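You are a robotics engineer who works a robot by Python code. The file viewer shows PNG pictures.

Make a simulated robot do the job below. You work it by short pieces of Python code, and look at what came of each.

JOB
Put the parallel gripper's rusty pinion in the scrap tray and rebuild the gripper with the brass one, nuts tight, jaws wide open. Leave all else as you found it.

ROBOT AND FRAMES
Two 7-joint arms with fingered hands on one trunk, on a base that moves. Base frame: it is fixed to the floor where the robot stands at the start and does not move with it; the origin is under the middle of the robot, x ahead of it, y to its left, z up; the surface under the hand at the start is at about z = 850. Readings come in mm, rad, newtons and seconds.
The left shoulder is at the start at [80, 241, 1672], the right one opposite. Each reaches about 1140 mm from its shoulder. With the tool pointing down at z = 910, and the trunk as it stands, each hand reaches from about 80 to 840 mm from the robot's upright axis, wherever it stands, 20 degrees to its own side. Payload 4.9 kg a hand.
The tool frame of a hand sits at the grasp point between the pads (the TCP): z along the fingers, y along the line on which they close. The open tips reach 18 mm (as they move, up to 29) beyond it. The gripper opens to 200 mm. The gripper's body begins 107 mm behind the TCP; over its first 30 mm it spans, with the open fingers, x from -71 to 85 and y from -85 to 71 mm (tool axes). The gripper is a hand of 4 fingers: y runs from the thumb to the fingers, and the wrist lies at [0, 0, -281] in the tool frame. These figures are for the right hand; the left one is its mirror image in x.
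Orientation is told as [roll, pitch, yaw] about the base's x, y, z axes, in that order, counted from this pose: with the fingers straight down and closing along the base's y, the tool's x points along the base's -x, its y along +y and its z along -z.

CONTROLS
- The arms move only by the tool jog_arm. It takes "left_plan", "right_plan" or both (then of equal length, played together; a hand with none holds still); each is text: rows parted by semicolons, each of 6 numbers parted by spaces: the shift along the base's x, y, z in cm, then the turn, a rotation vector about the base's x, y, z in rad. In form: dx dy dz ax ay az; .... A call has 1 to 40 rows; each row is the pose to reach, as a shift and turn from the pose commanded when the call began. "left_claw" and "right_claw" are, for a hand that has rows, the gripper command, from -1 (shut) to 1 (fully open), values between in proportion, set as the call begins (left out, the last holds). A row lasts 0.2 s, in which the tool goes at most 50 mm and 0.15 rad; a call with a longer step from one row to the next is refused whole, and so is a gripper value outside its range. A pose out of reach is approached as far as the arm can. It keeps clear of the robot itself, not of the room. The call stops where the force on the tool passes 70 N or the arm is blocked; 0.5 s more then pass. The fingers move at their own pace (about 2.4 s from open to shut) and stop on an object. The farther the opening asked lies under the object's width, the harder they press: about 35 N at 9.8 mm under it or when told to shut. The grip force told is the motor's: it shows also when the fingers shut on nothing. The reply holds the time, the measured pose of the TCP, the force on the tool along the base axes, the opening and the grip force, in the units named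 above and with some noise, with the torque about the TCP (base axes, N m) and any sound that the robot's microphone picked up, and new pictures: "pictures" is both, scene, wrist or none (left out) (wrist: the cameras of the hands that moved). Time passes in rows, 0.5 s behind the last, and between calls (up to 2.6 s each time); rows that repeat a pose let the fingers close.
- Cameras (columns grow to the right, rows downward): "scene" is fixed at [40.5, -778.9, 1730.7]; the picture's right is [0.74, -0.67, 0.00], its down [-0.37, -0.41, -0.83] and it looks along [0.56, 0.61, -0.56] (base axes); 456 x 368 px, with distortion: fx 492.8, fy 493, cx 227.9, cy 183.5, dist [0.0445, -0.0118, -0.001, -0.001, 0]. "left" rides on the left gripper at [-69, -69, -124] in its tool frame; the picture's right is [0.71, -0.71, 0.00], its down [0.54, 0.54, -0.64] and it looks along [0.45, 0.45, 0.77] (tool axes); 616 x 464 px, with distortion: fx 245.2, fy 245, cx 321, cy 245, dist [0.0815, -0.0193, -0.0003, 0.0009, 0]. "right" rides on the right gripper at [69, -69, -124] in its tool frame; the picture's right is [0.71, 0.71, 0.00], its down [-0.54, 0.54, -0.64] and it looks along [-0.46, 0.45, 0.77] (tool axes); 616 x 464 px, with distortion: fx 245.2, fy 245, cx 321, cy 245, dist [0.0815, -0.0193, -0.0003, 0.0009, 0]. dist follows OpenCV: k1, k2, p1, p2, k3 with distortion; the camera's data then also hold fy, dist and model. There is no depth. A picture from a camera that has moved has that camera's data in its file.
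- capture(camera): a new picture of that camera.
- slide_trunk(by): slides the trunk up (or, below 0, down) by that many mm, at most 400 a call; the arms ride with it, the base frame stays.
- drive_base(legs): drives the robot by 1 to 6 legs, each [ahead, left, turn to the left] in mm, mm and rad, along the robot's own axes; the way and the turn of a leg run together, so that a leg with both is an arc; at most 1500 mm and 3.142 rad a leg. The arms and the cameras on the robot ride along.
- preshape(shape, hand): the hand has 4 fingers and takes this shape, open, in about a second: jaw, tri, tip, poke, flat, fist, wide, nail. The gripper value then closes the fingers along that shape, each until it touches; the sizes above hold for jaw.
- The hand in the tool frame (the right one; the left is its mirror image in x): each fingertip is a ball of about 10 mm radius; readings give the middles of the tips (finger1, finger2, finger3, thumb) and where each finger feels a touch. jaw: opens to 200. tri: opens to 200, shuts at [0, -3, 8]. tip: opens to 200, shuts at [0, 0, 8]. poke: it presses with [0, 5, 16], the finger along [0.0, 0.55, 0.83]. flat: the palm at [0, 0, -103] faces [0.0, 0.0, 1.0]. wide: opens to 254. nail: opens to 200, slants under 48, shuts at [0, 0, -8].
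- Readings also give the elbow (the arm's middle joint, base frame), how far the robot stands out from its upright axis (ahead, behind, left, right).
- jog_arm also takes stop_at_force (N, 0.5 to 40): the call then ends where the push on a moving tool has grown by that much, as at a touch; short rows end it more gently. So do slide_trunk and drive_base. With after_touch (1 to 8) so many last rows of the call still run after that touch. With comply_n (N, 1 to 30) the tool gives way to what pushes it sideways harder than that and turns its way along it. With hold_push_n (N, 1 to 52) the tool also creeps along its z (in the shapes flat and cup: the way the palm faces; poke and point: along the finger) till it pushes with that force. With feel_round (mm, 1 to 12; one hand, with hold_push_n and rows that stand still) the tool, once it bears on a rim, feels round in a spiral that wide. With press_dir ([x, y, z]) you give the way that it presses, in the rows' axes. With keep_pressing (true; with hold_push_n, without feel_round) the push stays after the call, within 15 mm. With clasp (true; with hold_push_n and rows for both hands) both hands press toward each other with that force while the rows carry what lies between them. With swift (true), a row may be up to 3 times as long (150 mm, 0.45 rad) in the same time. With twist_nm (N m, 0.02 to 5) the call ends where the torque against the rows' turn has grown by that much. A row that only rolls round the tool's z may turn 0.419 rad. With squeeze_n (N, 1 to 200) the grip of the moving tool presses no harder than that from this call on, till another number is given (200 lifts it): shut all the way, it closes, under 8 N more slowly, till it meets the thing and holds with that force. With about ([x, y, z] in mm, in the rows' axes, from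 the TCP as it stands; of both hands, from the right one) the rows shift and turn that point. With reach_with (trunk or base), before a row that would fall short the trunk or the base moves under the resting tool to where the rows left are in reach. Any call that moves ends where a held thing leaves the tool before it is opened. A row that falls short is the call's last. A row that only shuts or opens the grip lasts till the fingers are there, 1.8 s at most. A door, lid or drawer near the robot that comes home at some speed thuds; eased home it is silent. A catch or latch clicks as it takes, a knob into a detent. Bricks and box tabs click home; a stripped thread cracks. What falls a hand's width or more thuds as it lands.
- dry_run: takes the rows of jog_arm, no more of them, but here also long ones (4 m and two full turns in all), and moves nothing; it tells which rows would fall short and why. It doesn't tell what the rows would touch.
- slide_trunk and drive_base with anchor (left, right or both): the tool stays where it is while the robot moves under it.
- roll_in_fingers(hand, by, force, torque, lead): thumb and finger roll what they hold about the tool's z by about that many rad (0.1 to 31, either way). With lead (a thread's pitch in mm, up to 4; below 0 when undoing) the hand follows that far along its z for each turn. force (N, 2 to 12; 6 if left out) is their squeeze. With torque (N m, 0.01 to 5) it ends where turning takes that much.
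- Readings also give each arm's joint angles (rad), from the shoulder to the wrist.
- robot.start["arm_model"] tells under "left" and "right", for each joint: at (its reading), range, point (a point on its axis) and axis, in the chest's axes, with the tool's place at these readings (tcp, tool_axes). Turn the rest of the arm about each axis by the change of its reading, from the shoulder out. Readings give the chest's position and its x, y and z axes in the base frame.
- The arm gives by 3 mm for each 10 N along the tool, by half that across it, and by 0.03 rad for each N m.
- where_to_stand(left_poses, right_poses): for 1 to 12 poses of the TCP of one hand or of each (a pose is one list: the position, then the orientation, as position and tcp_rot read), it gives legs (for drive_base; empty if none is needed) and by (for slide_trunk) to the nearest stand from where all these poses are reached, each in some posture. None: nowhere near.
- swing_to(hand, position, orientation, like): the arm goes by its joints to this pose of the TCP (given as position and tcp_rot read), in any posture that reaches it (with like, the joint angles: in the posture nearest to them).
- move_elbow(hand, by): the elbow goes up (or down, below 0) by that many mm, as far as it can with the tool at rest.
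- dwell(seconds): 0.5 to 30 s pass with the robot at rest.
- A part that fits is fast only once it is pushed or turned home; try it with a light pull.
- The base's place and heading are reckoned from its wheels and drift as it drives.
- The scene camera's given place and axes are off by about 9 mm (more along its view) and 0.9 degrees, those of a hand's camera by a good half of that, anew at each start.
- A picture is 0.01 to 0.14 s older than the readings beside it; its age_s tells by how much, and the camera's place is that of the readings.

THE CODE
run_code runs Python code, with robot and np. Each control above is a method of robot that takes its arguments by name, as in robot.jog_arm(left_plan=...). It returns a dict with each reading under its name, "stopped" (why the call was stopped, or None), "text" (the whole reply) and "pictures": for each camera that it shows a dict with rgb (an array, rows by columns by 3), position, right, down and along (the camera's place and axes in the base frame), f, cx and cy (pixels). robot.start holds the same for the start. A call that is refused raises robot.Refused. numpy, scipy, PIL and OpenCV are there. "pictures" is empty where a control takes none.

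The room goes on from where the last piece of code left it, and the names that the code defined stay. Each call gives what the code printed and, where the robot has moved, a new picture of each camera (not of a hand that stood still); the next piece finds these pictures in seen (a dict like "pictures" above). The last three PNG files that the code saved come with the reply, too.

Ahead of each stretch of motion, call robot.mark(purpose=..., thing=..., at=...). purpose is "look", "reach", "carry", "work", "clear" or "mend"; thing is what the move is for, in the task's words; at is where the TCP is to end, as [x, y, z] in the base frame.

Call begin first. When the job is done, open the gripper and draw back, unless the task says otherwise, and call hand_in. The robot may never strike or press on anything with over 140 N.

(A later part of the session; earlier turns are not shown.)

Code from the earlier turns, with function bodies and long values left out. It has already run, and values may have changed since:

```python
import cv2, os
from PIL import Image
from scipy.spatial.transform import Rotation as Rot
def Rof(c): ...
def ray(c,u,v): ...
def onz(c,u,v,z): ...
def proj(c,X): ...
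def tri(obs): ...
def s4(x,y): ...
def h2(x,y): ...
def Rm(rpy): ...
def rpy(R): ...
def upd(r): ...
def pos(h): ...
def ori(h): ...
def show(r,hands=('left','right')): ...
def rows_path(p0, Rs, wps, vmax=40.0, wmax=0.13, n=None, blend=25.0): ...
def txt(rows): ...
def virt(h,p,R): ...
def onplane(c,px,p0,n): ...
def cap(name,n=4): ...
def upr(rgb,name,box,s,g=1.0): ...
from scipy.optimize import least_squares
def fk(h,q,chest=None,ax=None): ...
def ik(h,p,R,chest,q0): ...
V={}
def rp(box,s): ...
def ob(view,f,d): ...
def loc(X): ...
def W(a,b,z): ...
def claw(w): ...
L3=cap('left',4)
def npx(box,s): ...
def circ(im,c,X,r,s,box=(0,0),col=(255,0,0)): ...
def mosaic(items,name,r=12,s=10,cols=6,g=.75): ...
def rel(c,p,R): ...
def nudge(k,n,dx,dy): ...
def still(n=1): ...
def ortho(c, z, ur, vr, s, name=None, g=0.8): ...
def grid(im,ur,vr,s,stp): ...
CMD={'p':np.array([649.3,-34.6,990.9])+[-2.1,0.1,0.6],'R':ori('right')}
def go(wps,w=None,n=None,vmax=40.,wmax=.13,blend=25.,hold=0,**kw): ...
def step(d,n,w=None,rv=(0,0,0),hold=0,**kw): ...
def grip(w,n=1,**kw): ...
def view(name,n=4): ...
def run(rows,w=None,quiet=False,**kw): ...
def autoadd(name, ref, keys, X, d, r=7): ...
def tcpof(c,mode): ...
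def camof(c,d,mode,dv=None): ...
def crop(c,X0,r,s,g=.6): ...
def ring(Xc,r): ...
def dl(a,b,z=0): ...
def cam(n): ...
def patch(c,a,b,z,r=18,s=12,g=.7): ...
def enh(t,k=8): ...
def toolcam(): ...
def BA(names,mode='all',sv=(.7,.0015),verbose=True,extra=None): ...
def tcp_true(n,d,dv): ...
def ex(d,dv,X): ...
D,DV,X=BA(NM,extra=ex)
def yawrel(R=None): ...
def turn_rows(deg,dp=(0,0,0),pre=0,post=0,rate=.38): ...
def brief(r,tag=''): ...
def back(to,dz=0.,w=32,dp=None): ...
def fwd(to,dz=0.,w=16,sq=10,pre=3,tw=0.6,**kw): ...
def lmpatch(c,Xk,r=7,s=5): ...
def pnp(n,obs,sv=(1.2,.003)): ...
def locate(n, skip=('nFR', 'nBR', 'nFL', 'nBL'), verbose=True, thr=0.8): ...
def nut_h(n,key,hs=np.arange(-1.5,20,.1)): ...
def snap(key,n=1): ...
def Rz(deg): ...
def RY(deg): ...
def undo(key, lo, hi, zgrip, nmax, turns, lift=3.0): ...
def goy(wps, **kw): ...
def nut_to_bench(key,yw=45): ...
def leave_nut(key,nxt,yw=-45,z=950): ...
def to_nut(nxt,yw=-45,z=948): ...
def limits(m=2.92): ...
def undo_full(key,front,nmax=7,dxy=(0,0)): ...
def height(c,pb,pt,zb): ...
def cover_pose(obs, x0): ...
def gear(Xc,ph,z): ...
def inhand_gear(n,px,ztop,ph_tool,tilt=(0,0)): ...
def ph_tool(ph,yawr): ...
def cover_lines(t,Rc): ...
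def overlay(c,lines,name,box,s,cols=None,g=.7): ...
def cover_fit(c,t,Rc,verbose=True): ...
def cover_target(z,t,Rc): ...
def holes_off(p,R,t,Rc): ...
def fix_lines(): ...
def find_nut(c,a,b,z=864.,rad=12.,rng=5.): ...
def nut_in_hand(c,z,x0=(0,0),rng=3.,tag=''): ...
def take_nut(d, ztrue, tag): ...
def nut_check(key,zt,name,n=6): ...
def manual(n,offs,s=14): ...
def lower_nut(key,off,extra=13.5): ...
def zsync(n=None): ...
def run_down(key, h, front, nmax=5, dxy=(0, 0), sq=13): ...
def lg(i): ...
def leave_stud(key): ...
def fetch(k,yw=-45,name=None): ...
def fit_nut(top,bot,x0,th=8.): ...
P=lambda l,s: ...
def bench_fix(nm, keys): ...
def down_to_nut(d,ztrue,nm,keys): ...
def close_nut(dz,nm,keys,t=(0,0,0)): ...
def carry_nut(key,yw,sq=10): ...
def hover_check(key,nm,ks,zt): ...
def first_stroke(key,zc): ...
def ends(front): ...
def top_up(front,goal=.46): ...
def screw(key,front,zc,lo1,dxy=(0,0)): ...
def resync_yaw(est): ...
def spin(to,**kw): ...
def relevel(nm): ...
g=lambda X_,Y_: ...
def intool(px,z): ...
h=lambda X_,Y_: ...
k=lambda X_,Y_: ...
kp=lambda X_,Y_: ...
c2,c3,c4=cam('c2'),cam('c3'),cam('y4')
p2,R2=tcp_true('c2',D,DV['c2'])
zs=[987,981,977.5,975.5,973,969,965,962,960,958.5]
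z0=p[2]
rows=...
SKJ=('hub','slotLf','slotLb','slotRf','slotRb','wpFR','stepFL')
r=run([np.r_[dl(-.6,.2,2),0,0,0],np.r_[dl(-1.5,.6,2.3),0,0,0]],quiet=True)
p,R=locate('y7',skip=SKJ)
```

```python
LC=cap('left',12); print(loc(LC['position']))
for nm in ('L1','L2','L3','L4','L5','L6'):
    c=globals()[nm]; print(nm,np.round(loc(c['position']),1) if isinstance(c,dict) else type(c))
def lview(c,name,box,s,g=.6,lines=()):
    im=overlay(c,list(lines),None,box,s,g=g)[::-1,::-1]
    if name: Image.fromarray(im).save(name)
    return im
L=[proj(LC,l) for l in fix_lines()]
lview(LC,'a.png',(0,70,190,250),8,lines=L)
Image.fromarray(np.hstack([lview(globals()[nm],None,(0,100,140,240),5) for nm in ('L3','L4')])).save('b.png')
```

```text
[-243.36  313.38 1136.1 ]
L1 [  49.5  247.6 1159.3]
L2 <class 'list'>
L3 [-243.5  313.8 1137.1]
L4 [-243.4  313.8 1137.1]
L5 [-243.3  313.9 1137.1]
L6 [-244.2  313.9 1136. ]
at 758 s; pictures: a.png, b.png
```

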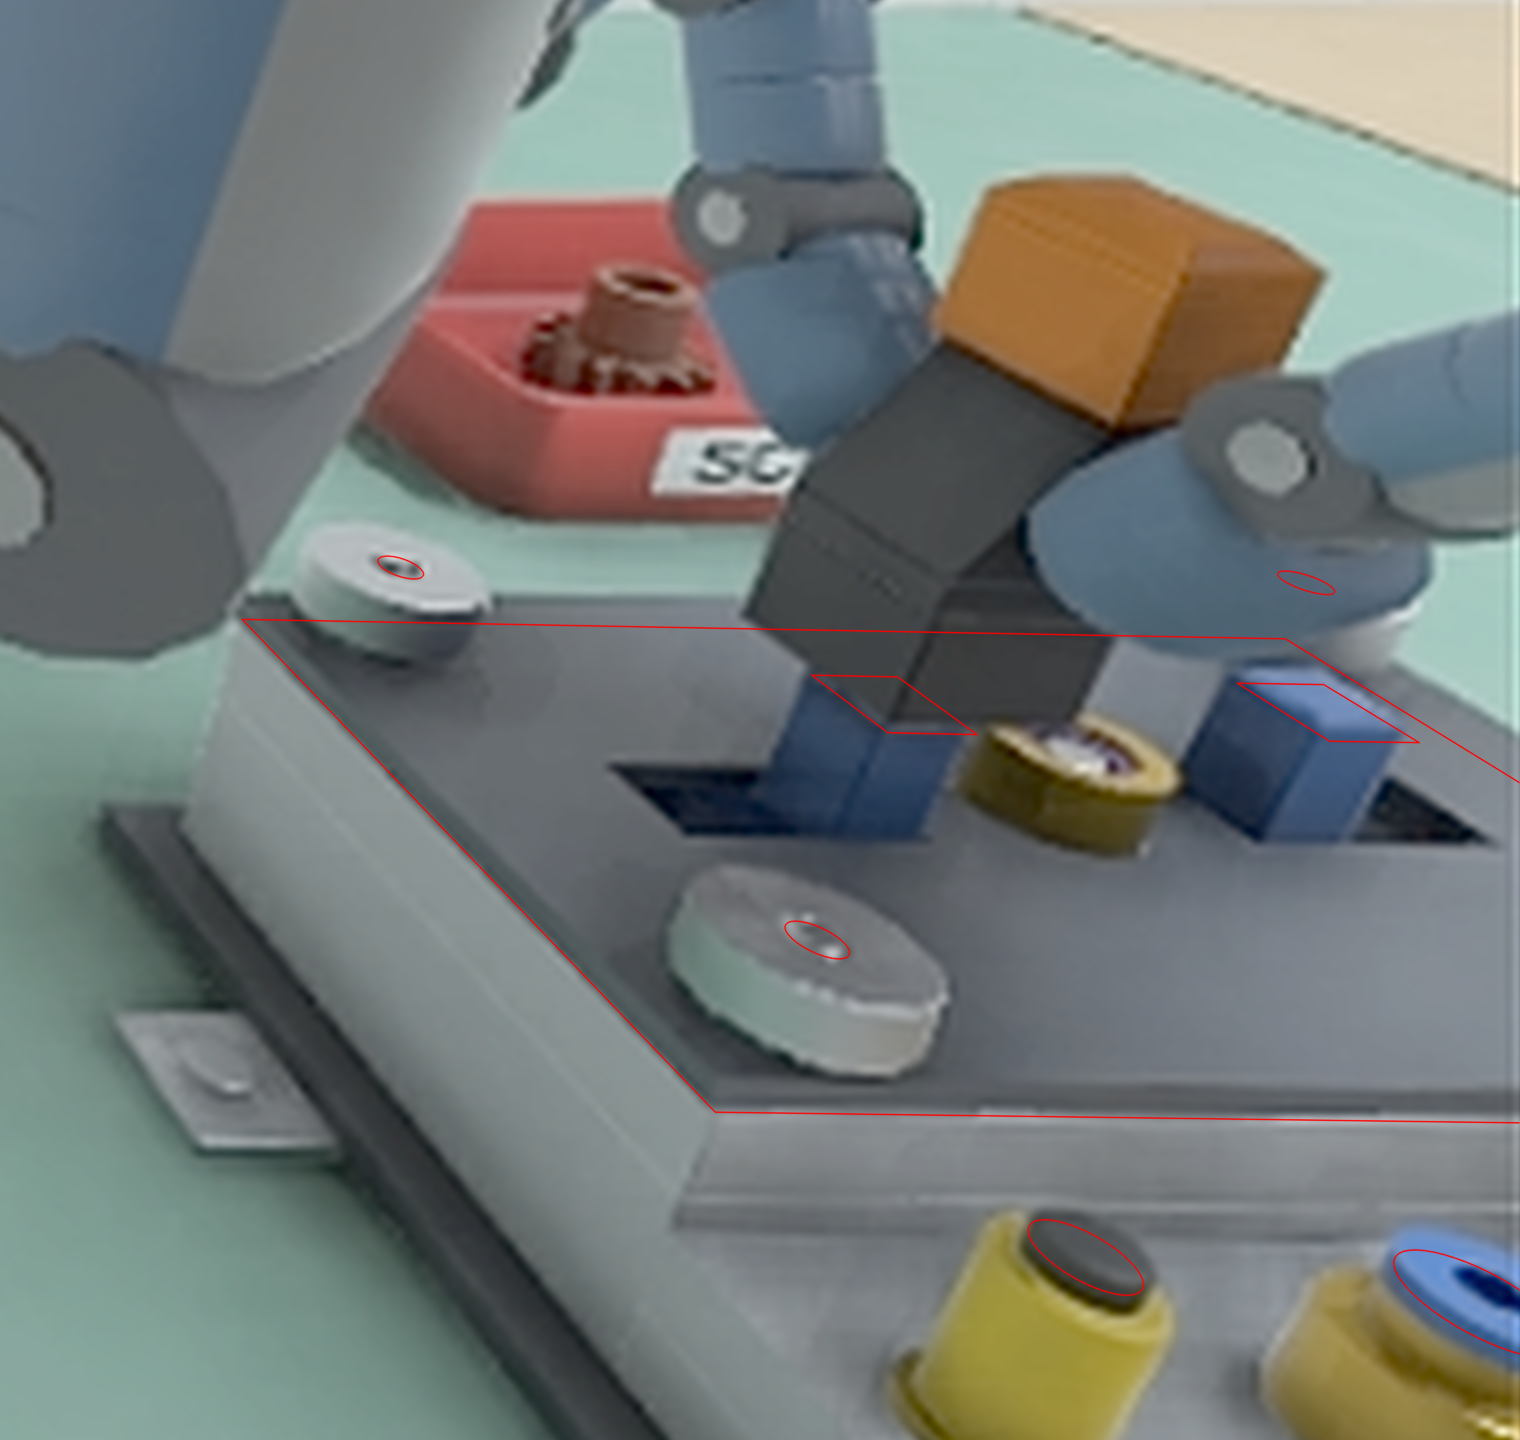

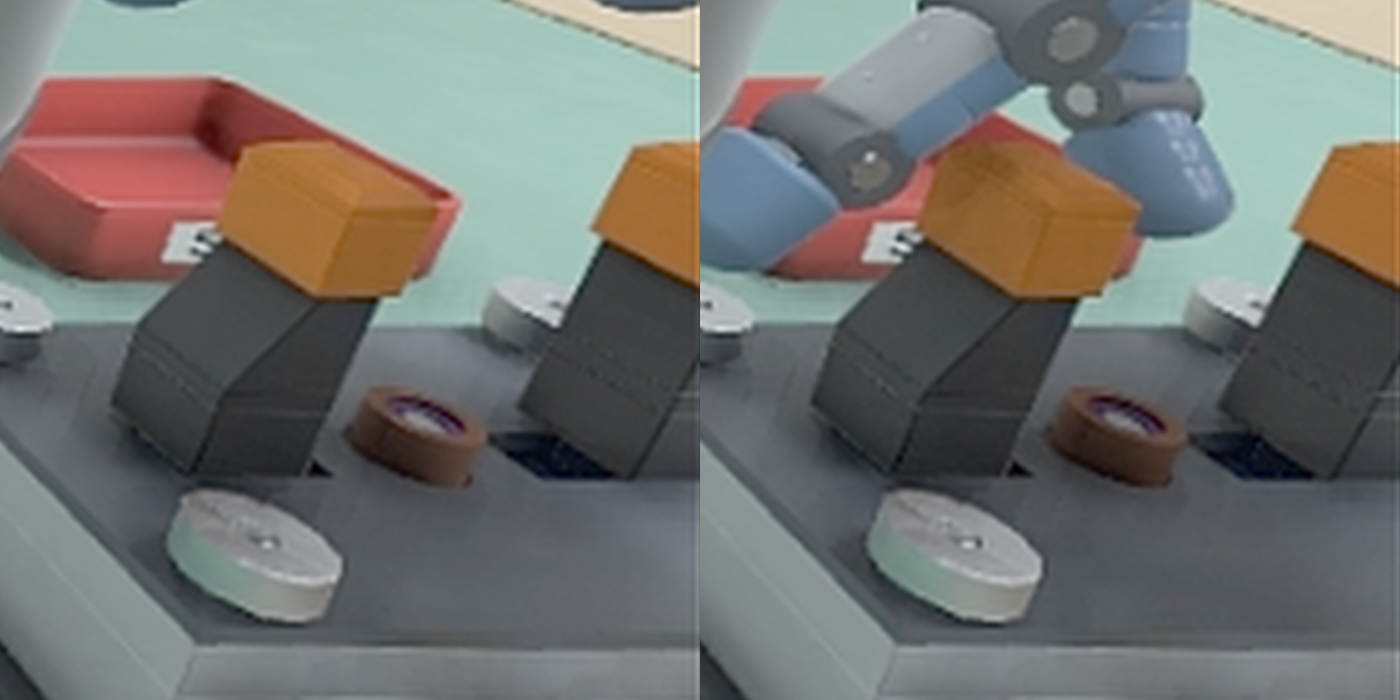

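```python
def lpx(box,s):
    x0,y0,x1,y1=box
    return lambda X_,Y_:np.array([x0+((x1-x0)*s-1-X_)/s,y0+((y1-y0)*s-1-Y_)/s])
def fitcam(c,obs):
    Xs=np.array([o[0] for o in obs]); U=np.array([o[1] for o in obs])
    def mk(x):
        d=dict(c); Rr=Rot.from_rotvec(x[3:]*.01).as_matrix(); d['position']=c['position']+x[:3]
        for k_ in ('right','down','along'): d[k_]=Rr@c[k_]
        return d
    o=least_squares(lambda x:np.r_[x[:3]/5,x[3:]/1.,(proj(mk(x),Xs)-U).ravel()/.25],np.zeros(6)); print(np.round(o.x,2),np.round(o.fun[6:]*.25,2)); return mk(o.x)
f=lpx((0,70,190,250),8)
LCf=fitcam(LC,[(X['stBL'],f(397,566)),(X['stFL'],f(815,935)),(X['silL'],f(1088,1252)),(X['fitL'],f(1490,1283)),(W(-48,85,906.5),f(712,1108)),(W(7,56,910.5),f(607,765)),(W(-7,56,910.5),f(686,835)),(W(-7,-56,910.5),f(1500,845)),(X['tabL'],f(213,1060)),(W(0,0,922.3),f(1078,752))])
c7=cam('y7')
for nm,a_,b_ in (('foot',f(890,723),k(255,315)),('pad near',f(1115,427),kp(210,48)),('knee',f(950,580),k(268,565))):
    P_,e=tri([(LCf,*a_),(c7,*b_)]); print(nm,loc(P_),e,'tool',R.T@(P_-p))
print('post R top corners',[np.round(loc(onz(LCf,*f(*q),931.5)),1).tolist() for q in ((1232,672),(1315,735),(1397,722))])
g3=lpx((0,100,140,240),5)
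L3f=fitcam(L3,[(X['stFL'],g3(264,540)),(X['stBL'],g3(3,303)),(W(-48,85,906.5),g3(192,648)),(W(0,0,922.3),g3(425,413)),(W(-7,22,910.5),g3(333,477)),(W(7,-22,910.5),g3(487,434)),(W(-7,-22,910.5),g3(543,479))])
for nm,a_,b_ in (('foot',g3(196,474),k(257,318)),('pad near',g3(322,297),kp(211,62)),('knee',g3(228,392),k(263,583))):
    P_,e=tri([(L3f,*a_),(c2,*b_)]); print('mounted',nm,loc(P_),e,'tool',R2.T@(P_-p2))
```

```text
[ 2.92 -1.04 -0.09  0.76  0.17 -0.78] [ 0.38  0.88 -0.08  0.45 -0.03  0.34  0.75 -0.94 -0.44  0.24 -0.32 -0.46 -0.26 -0.48 -0.23 -0.23 -0.2  -0.57  0.33  0.92]
foot [-11.75  40.67 936.1 ] [0.0, 0.0] tool [ 14.23 -10.94  41.4 ]
pad near [-12.52  30.75 985.2 ] [0.3, 0.3] tool [  4.34 -11.73  -7.69]
knee [-11.78  40.96 960.22] [0.1, 0.1] tool [ 14.54 -10.98  17.29]
post R top corners [[4.8, -23.0, 931.5], [-8.2, -20.5, 931.5], [-5.5, -34.4, 931.5]]
[ 4.83 -7.29  9.22  2.72  2.4   0.27] [ 1.01  0.28  0.46  0.41 -0.67  0.18 -0.91 -0.72 -1.22 -0.23  1.47  0.06 -0.09  0.04]
mounted foot [-10.75  58.8  916.01] [0.9, 0.9] tool [ 13.71 -11.55  41.18]
mounted pad near [-11.22  49.06 966.31] [1.3, 1.3] tool [  3.6  -12.2   -9.05]
mounted knee [-10.1   58.21 939.28] [0.8, 0.8] tool [ 12.95 -10.97  17.91]
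at 758 s; pictures: none, as the robot has not moved
```

```python
def pad_edges(n,ztop,vc,show=None):
    c=cam(n); s=12; ur=(-22,22); vr=(vc-20,vc+20)
    im=ortho(c,ztop,ur,vr,s,g=1.).astype(np.float32); org=(im[...,0]-im[...,2])*(im[...,1]>.45*im[...,0]-10)
    org=cv2.GaussianBlur(np.clip(im[...,1]*0+ (im[...,0]-im[...,2])/(im.sum(2)+1),-1,1),(0,0),2)
    yel=cv2.GaussianBlur((im[...,1]-im[...,2])/(im.sum(2)+1),(0,0),2)
    return im.astype(np.uint8),yel
ims=[]
for n,zt_,vc in (('c2',986.,39.5),('y4',1018.8,21),('y7',1004.6,20.5)):
    im,yel=pad_edges(n,zt_,vc); s=12
    # inner (right) edge and back edge of the pad's top
    pts=[]
    for row in range(int((22-8)*s),int((22+7)*s),4):
        g_=-np.diff(yel[row]); j0=int(22*s); j=j0+np.argmax(g_[j0:]); pts.append((22-row/s,vc+20-j/s))
    a1=np.polyfit(*np.array(pts).T,1)
    pts=[]
    for col in range(int(14*s),int(25*s),3):
        g_=np.diff(yel[:,col]); i=np.argmax(g_[:int(16*s)]); pts.append((vc+20-col/s,22-i/s))
    a2=np.polyfit(*np.array(pts).T,1)
    print(n,'inner edge v=%.2f yaw %.3f'%(a1[1],a1[0]),' back edge u=%.2f yaw %.3f'%(np.polyval(a2,vc),-a2[0]))
    ims.append(grid((255*(im/255.)**.7).astype(np.uint8),(-22,22),(vc-20,vc+20),s,5))
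Image.fromarray(np.hstack(ims)).save('a.png')
```

```text
c2 inner edge v=31.57 yaw 0.009  back edge u=15.89 yaw -0.015
y4 inner edge v=13.05 yaw 0.002  back edge u=15.77 yaw 0.024
y7 inner edge v=12.29 yaw -0.000  back edge u=15.48 yaw -0.014
at 758 s; pictures: a.png
```

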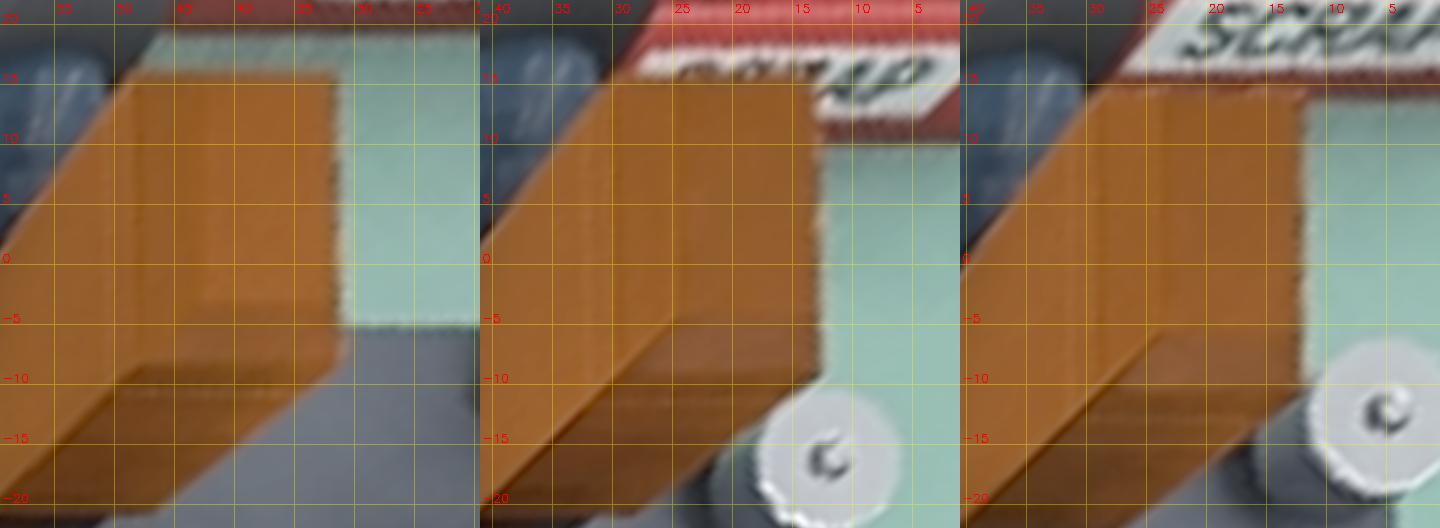

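```python
CMD['p']=p.copy(); z0=p[2]
rows=[np.r_[dl(.6*t,.3*t,z-z0),0,0,0] for t,z in ((1,976.7),(1,975.5),(1,974),(1,972),(1,969),(1,966),(1,963),(1,961),(1,959.5),(1,958))]
r=run(rows,stop_at_force=5,quiet=True); brief(r,'lower')
view('y8',6); p,R=locate('y8',skip=SKJ)
Image.fromarray(np.hstack([overlay(V[n],[],None,(285,155,365,305),6,g=.5) for n in ('c2','y7','y8')])).save('a.png')
upr(cap('left',6)['rgb'],'b.png',(0,70,190,230),6,.6)
```

```text
lower t 760.0 loc [ -0.35  28.29 959.2 ] yaw -90 F [0.3, 1.0, 0.9] T [0.01, 0.03, -0.04] w 21.2 gf 24.9 spare 115.1 -115.4 touch [None, [0.2, 13.4, 6.8], None, [-0.4, -10.8, 7.2]]  []
y8 true tcp [ -0.6  26.9 958.7] read [ -0.35  28.29 959.2 ] rpy [-0.0014, 0.0022] {'nBR': 0.08, 'nBL': 0.29, 'fitL': 0.05, 'silL': 0.15, 'silR': 0.22, 'wpscr': 0.13, 'tabL': 0.34, 'chBR': 0.21, 'rpBL': 0.18}
at 760 s; pictures: scene, right, a.png, b.png
```

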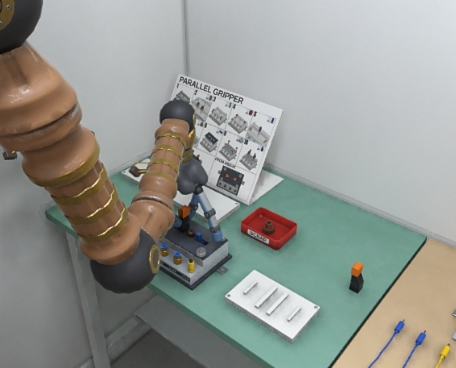

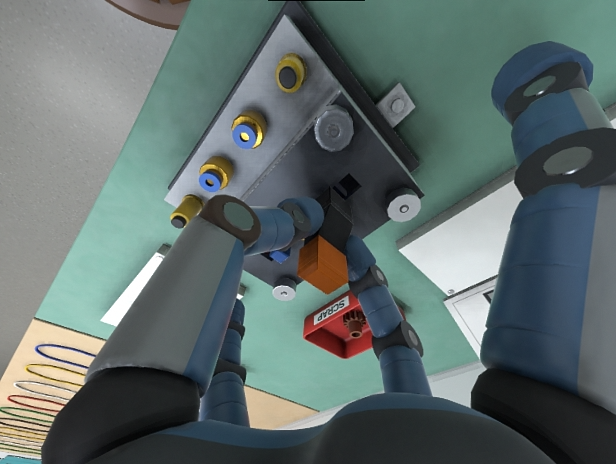

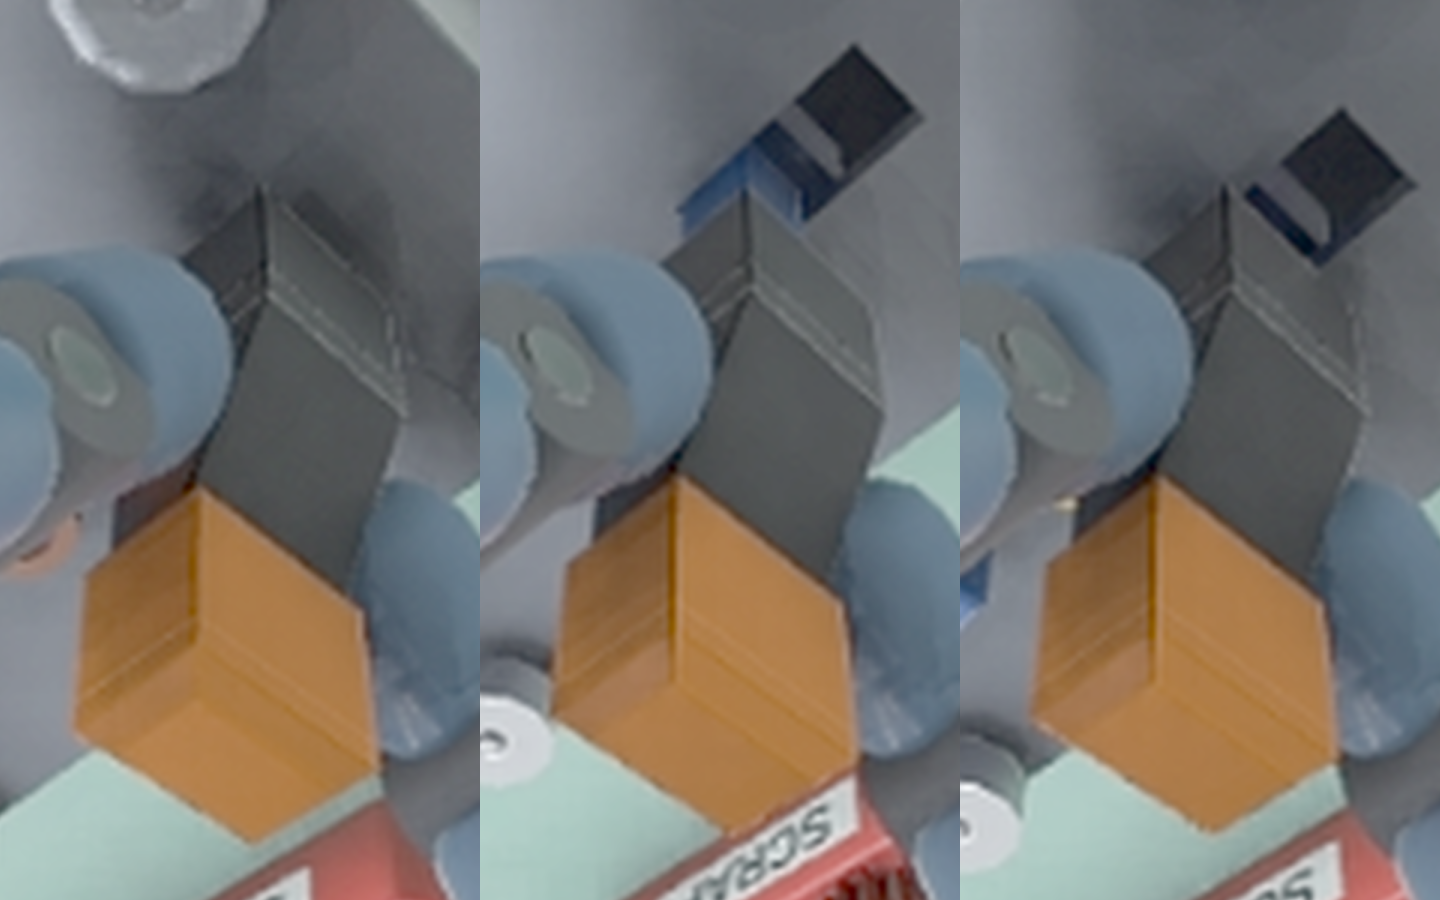

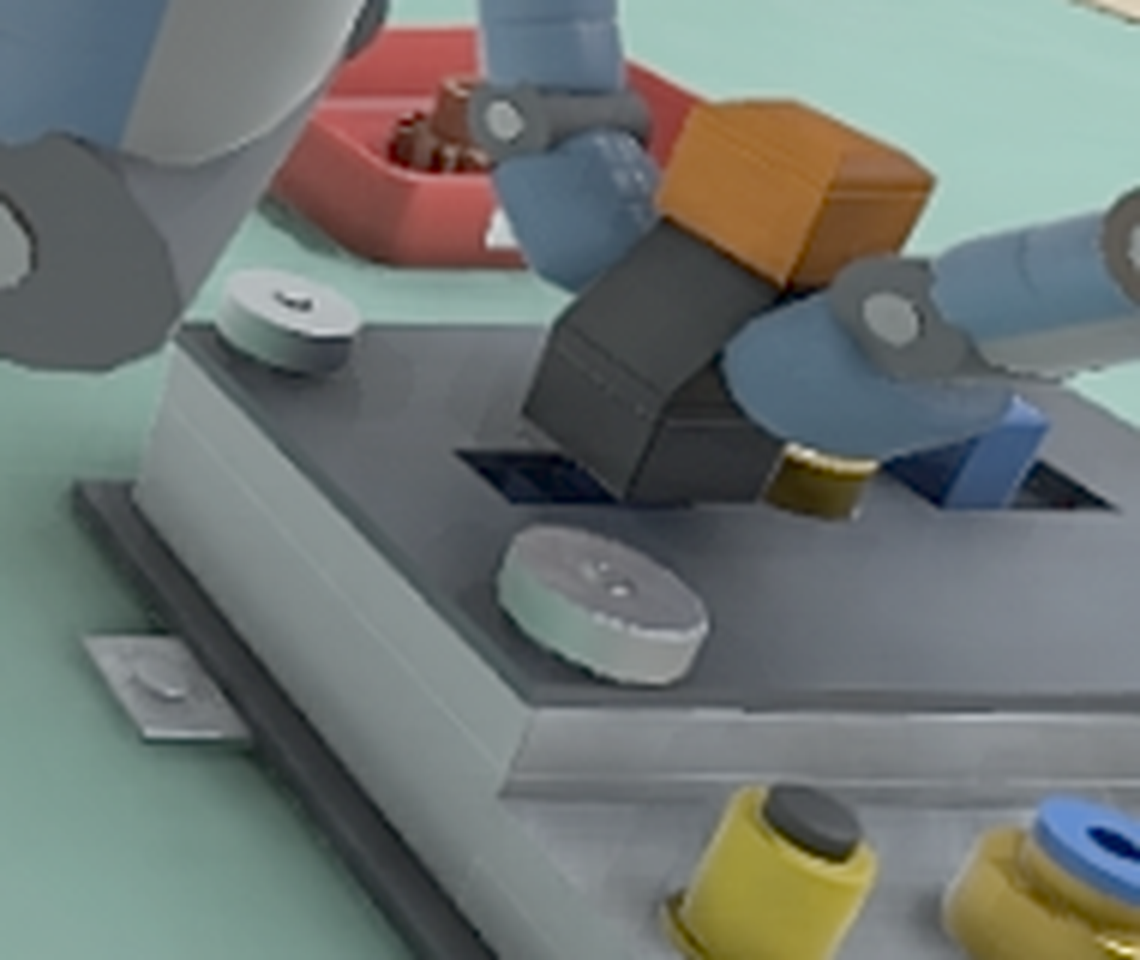

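```python
robot.mark(purpose='work',thing="press the left jaw finger home",at=W(0,26.8,957).tolist())
r=step([0,0,-8],8,stop_at_force=16,quiet=True); brief(r,'press'); print(r['stopped'],loc(CMD['p']))
view('y9',6); p,R=locate('y9',skip=SKJ)
Image.fromarray(np.hstack([overlay(V[n],[],None,(285,155,365,305),6,g=.5) for n in ('c2','y8','y9')])).save('a.png')
upr(cap('left',6)['rgb'],'b.png',(0,70,190,230),6,.6)
```

```text
press t 762.4 loc [  0.24  27.5  958.3 ] yaw -90 F [-1.4, 0.3, 1.9] T [0.01, 0.06, 0.02] w 21.2 gf 25.0 spare 115.1 -115.4 touch [None, [-0.3, 12.4, 7.4], None, [-0.5, -11.1, 7.2]] STOP stopped in row 8 (right hand): the force on the tool changed by as muc ['heard: snap']
stopped in row 8 (right hand): the force on the tool changed by as much as was asked; the commanded pose now lies on the row's line, as far along as the tool got [ -0.19  26.72 958.  ]
y9 true tcp [  0.6  27.1 957.5] read [  0.24  27.5  958.3 ] rpy [-0.0033, 0.0025] {'nBR': 0.16, 'nBL': 0.48, 'fitL': 0.12, 'silL': 0.19, 'silR': 0.14, 'wpscr': 0.12, 'tabL': 0.25, 'chBR': 0.25, 'rpBL': 0.23}
at 762 s; pictures: scene, a.png, b.png
```

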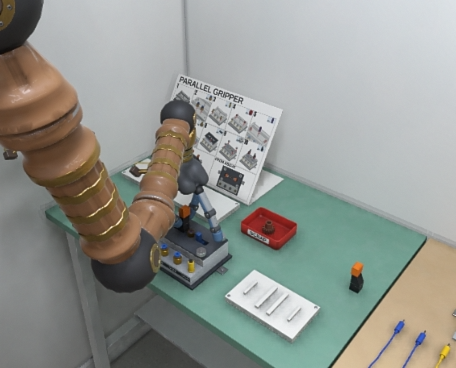

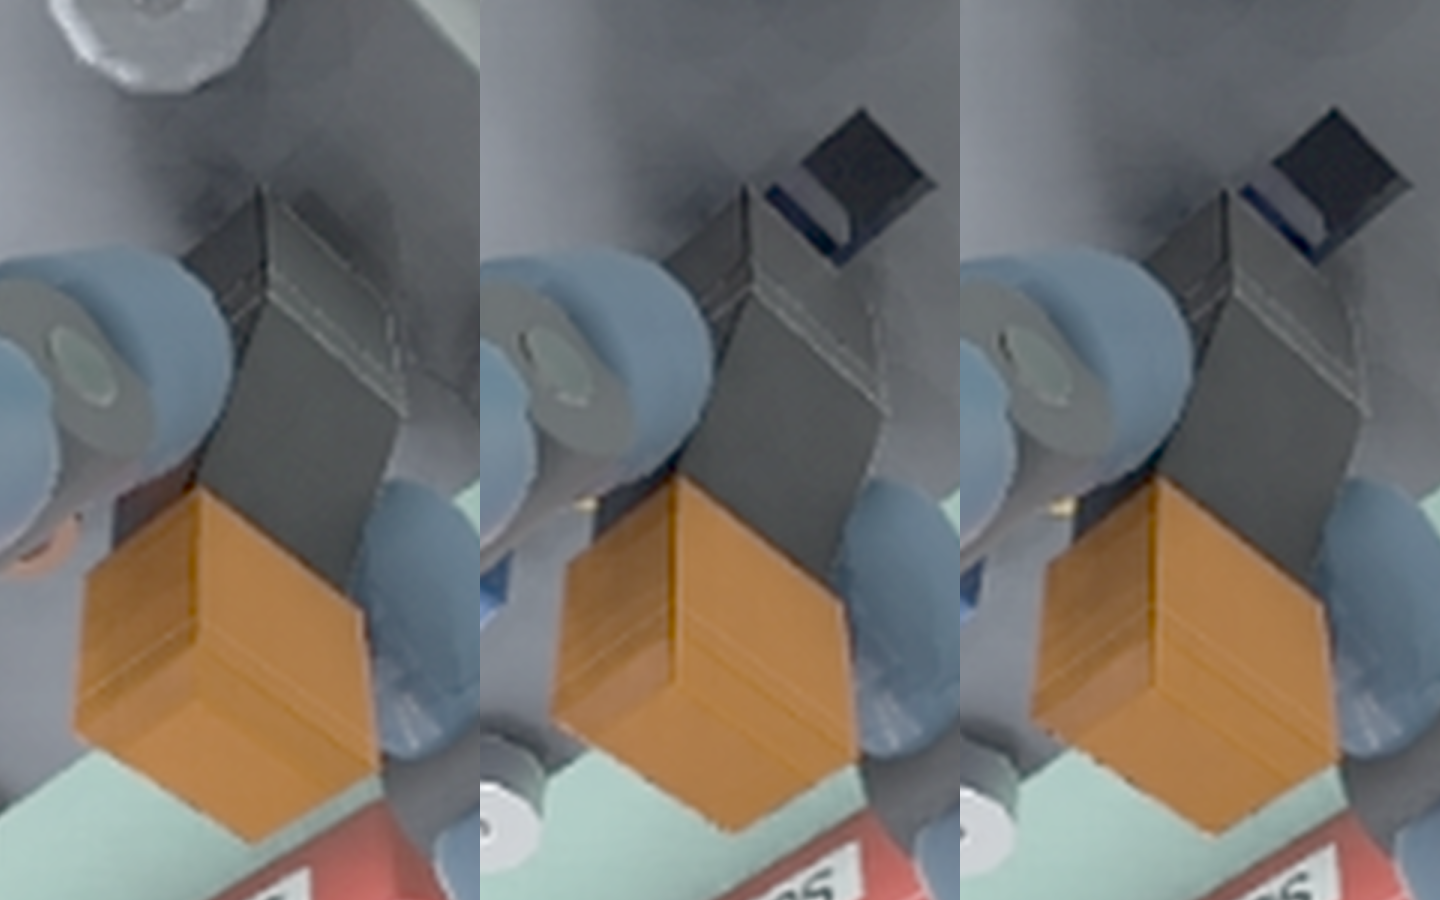

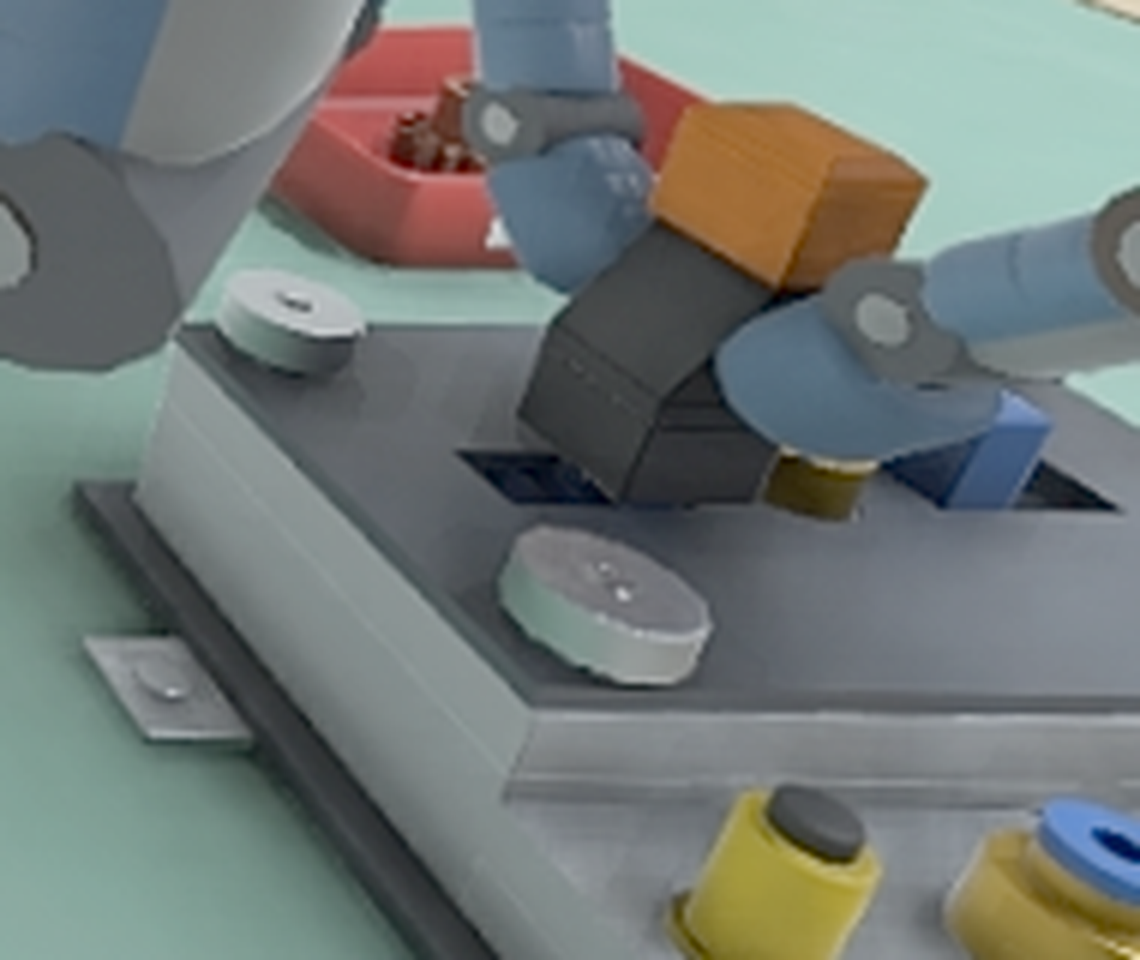

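```python
CMD['p']=W(.4,27.2,957.7)
robot.mark(purpose='work',thing="check the left jaw finger with a light pull",at=W(.4,27.2,959).tolist())
r=step([0,0,4.5],5,stop_at_force=5,quiet=True); brief(r,'pull'); print(r['stopped'],loc(CMD['p']))
if r['stopped'] and 'pop' not in r['text']:
    robot.mark(purpose='work',thing="slide the jaws wide open",at=W(.4,46.2,958).tolist())
    rows=[np.r_[dl(0,b,0),0,0,0] for b in (2,6,10,14,17,19,20.5,22,23.5,25)]
    r=run(rows,stop_at_force=5,quiet=True); brief(r,'slide'); print(r['stopped'],loc(CMD['p']))
view('z1',6); p,R=locate('z1',skip=SKJ)
Image.fromarray(np.hstack([overlay(V[n],[],None,(255,135,405,305),5,g=.5) for n in ('c2','z1')])).save('a.png')
upr(cap('left',6)['rgb'],'b.png',(0,70,190,230),6,.6)
```

```text
pull t 763.5 loc [  0.4   27.17 958.2 ] yaw -90 F [-0.5, 0.8, -3.5] T [0.04, -0.03, -0.01] w 20.9 gf 24.8 spare 115.1 -115.4 touch [None, [0.2, 13.2, 7.2], None, [0.1, -10.4, 6.9]]  []
None [  0.4  27.2 962.2]
z1 true tcp [ -0.4  27.1 958.8] read [  0.4   27.17 958.2 ] rpy [-0.0025, 0.0022] {'nBR': 0.12, 'nBL': 0.43, 'fitL': 0.1, 'silL': 0.16, 'silR': 0.16, 'wpscr': 0.19, 'tabL': 0.33, 'chBR': 0.32, 'rpBL': 0.19}
at 764 s; pictures: scene, a.png, b.png
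```

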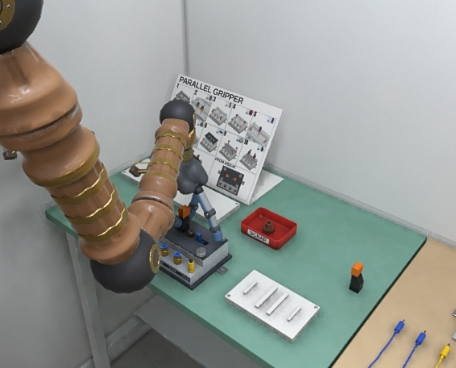

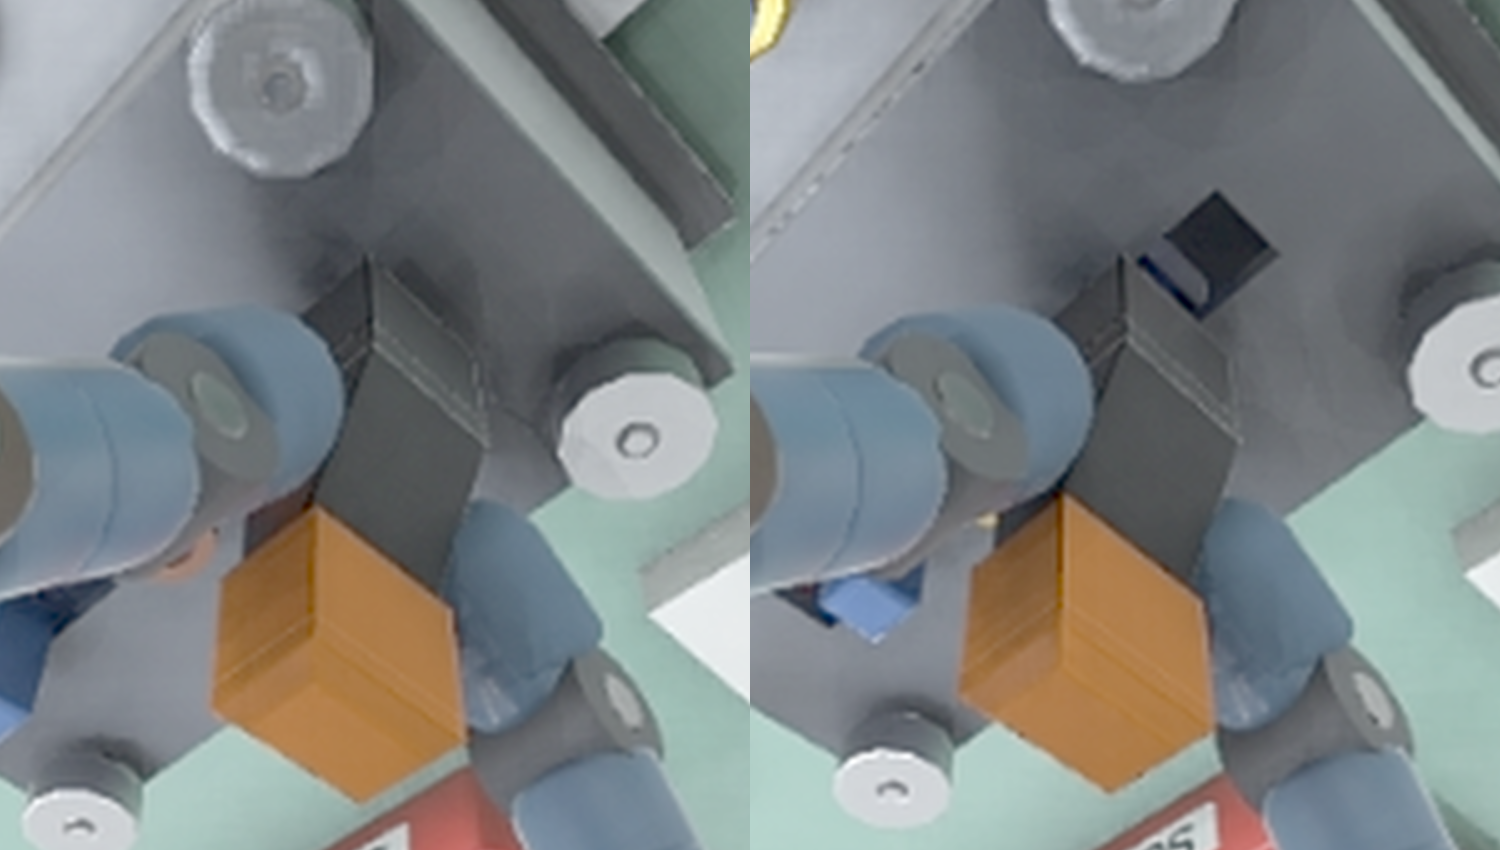

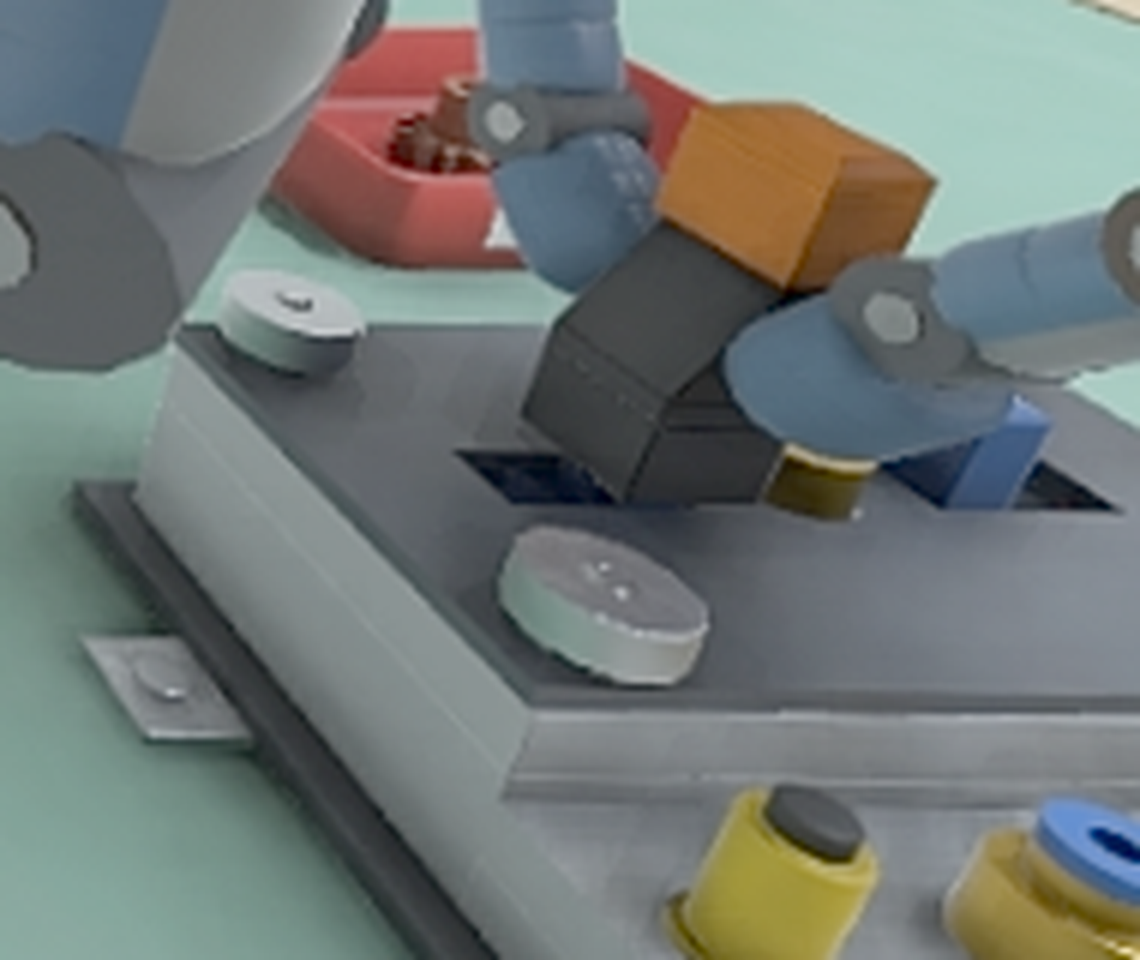

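```python
CMD['p']=W(0,27.2,960.2)
robot.mark(purpose='work',thing="slide the jaws wide open",at=W(0,46.2,958.4).tolist())
rows=[np.r_[dl(0,b,z),0,0,0] for b,z in ((1.5,-1.3),(5,-1.8),(9.5,-1.8),(14,-1.8),(17,-1.8),(19,-1.8),(20.5,-1.8),(22,-1.8),(23.5,-1.8),(25,-1.8))]
r=run(rows,stop_at_force=6,quiet=True); brief(r,'slide'); print(r['stopped'],loc(CMD['p']))
view('z2',6); p,R=locate('z2',skip=SKJ)
Image.fromarray(np.hstack([overlay(V[n],[],None,(235,135,385,305),5,g=.5) for n in ('c2','z2')])).save('a.png')
Lz=cap('left',8)
Image.fromarray(np.hstack([lview(c,None,(0,100,140,240),5) for c in (L3,Lz)])).save('b.png')
```

```text
slide t 766.1 loc [ -1.8   48.01 958.2 ] yaw -90 F [-0.4, -3.4, -1.8] T [-0.06, 0.0, 0.03] w 20.8 gf 24.9 spare 115.1 -115.4 touch [None, [0.0, 12.2, 6.5], None, [0.3, -10.8, 7.8]] STOP stopped in row 10 (right hand): the force on the tool changed by as mu []
stopped in row 10 (right hand): the force on the tool changed by as much as was asked; the commanded pose now lies on the row's line, as far along as the tool got [  0.    48.02 958.4 ]
z2 true tcp [ -0.4  47.4 958. ] read [ -1.8   48.01 958.2 ] rpy [-0.0017, 0.0007] {'nBR': 0.07, 'nBL': 0.22, 'fitL': 0.12, 'silL': 0.08, 'silR': 0.07, 'wpscr': 0.05, 'tabL': 0.26, 'chBR': 0.21}
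at 766 s; pictures: scene, right, a.png, b.png
```

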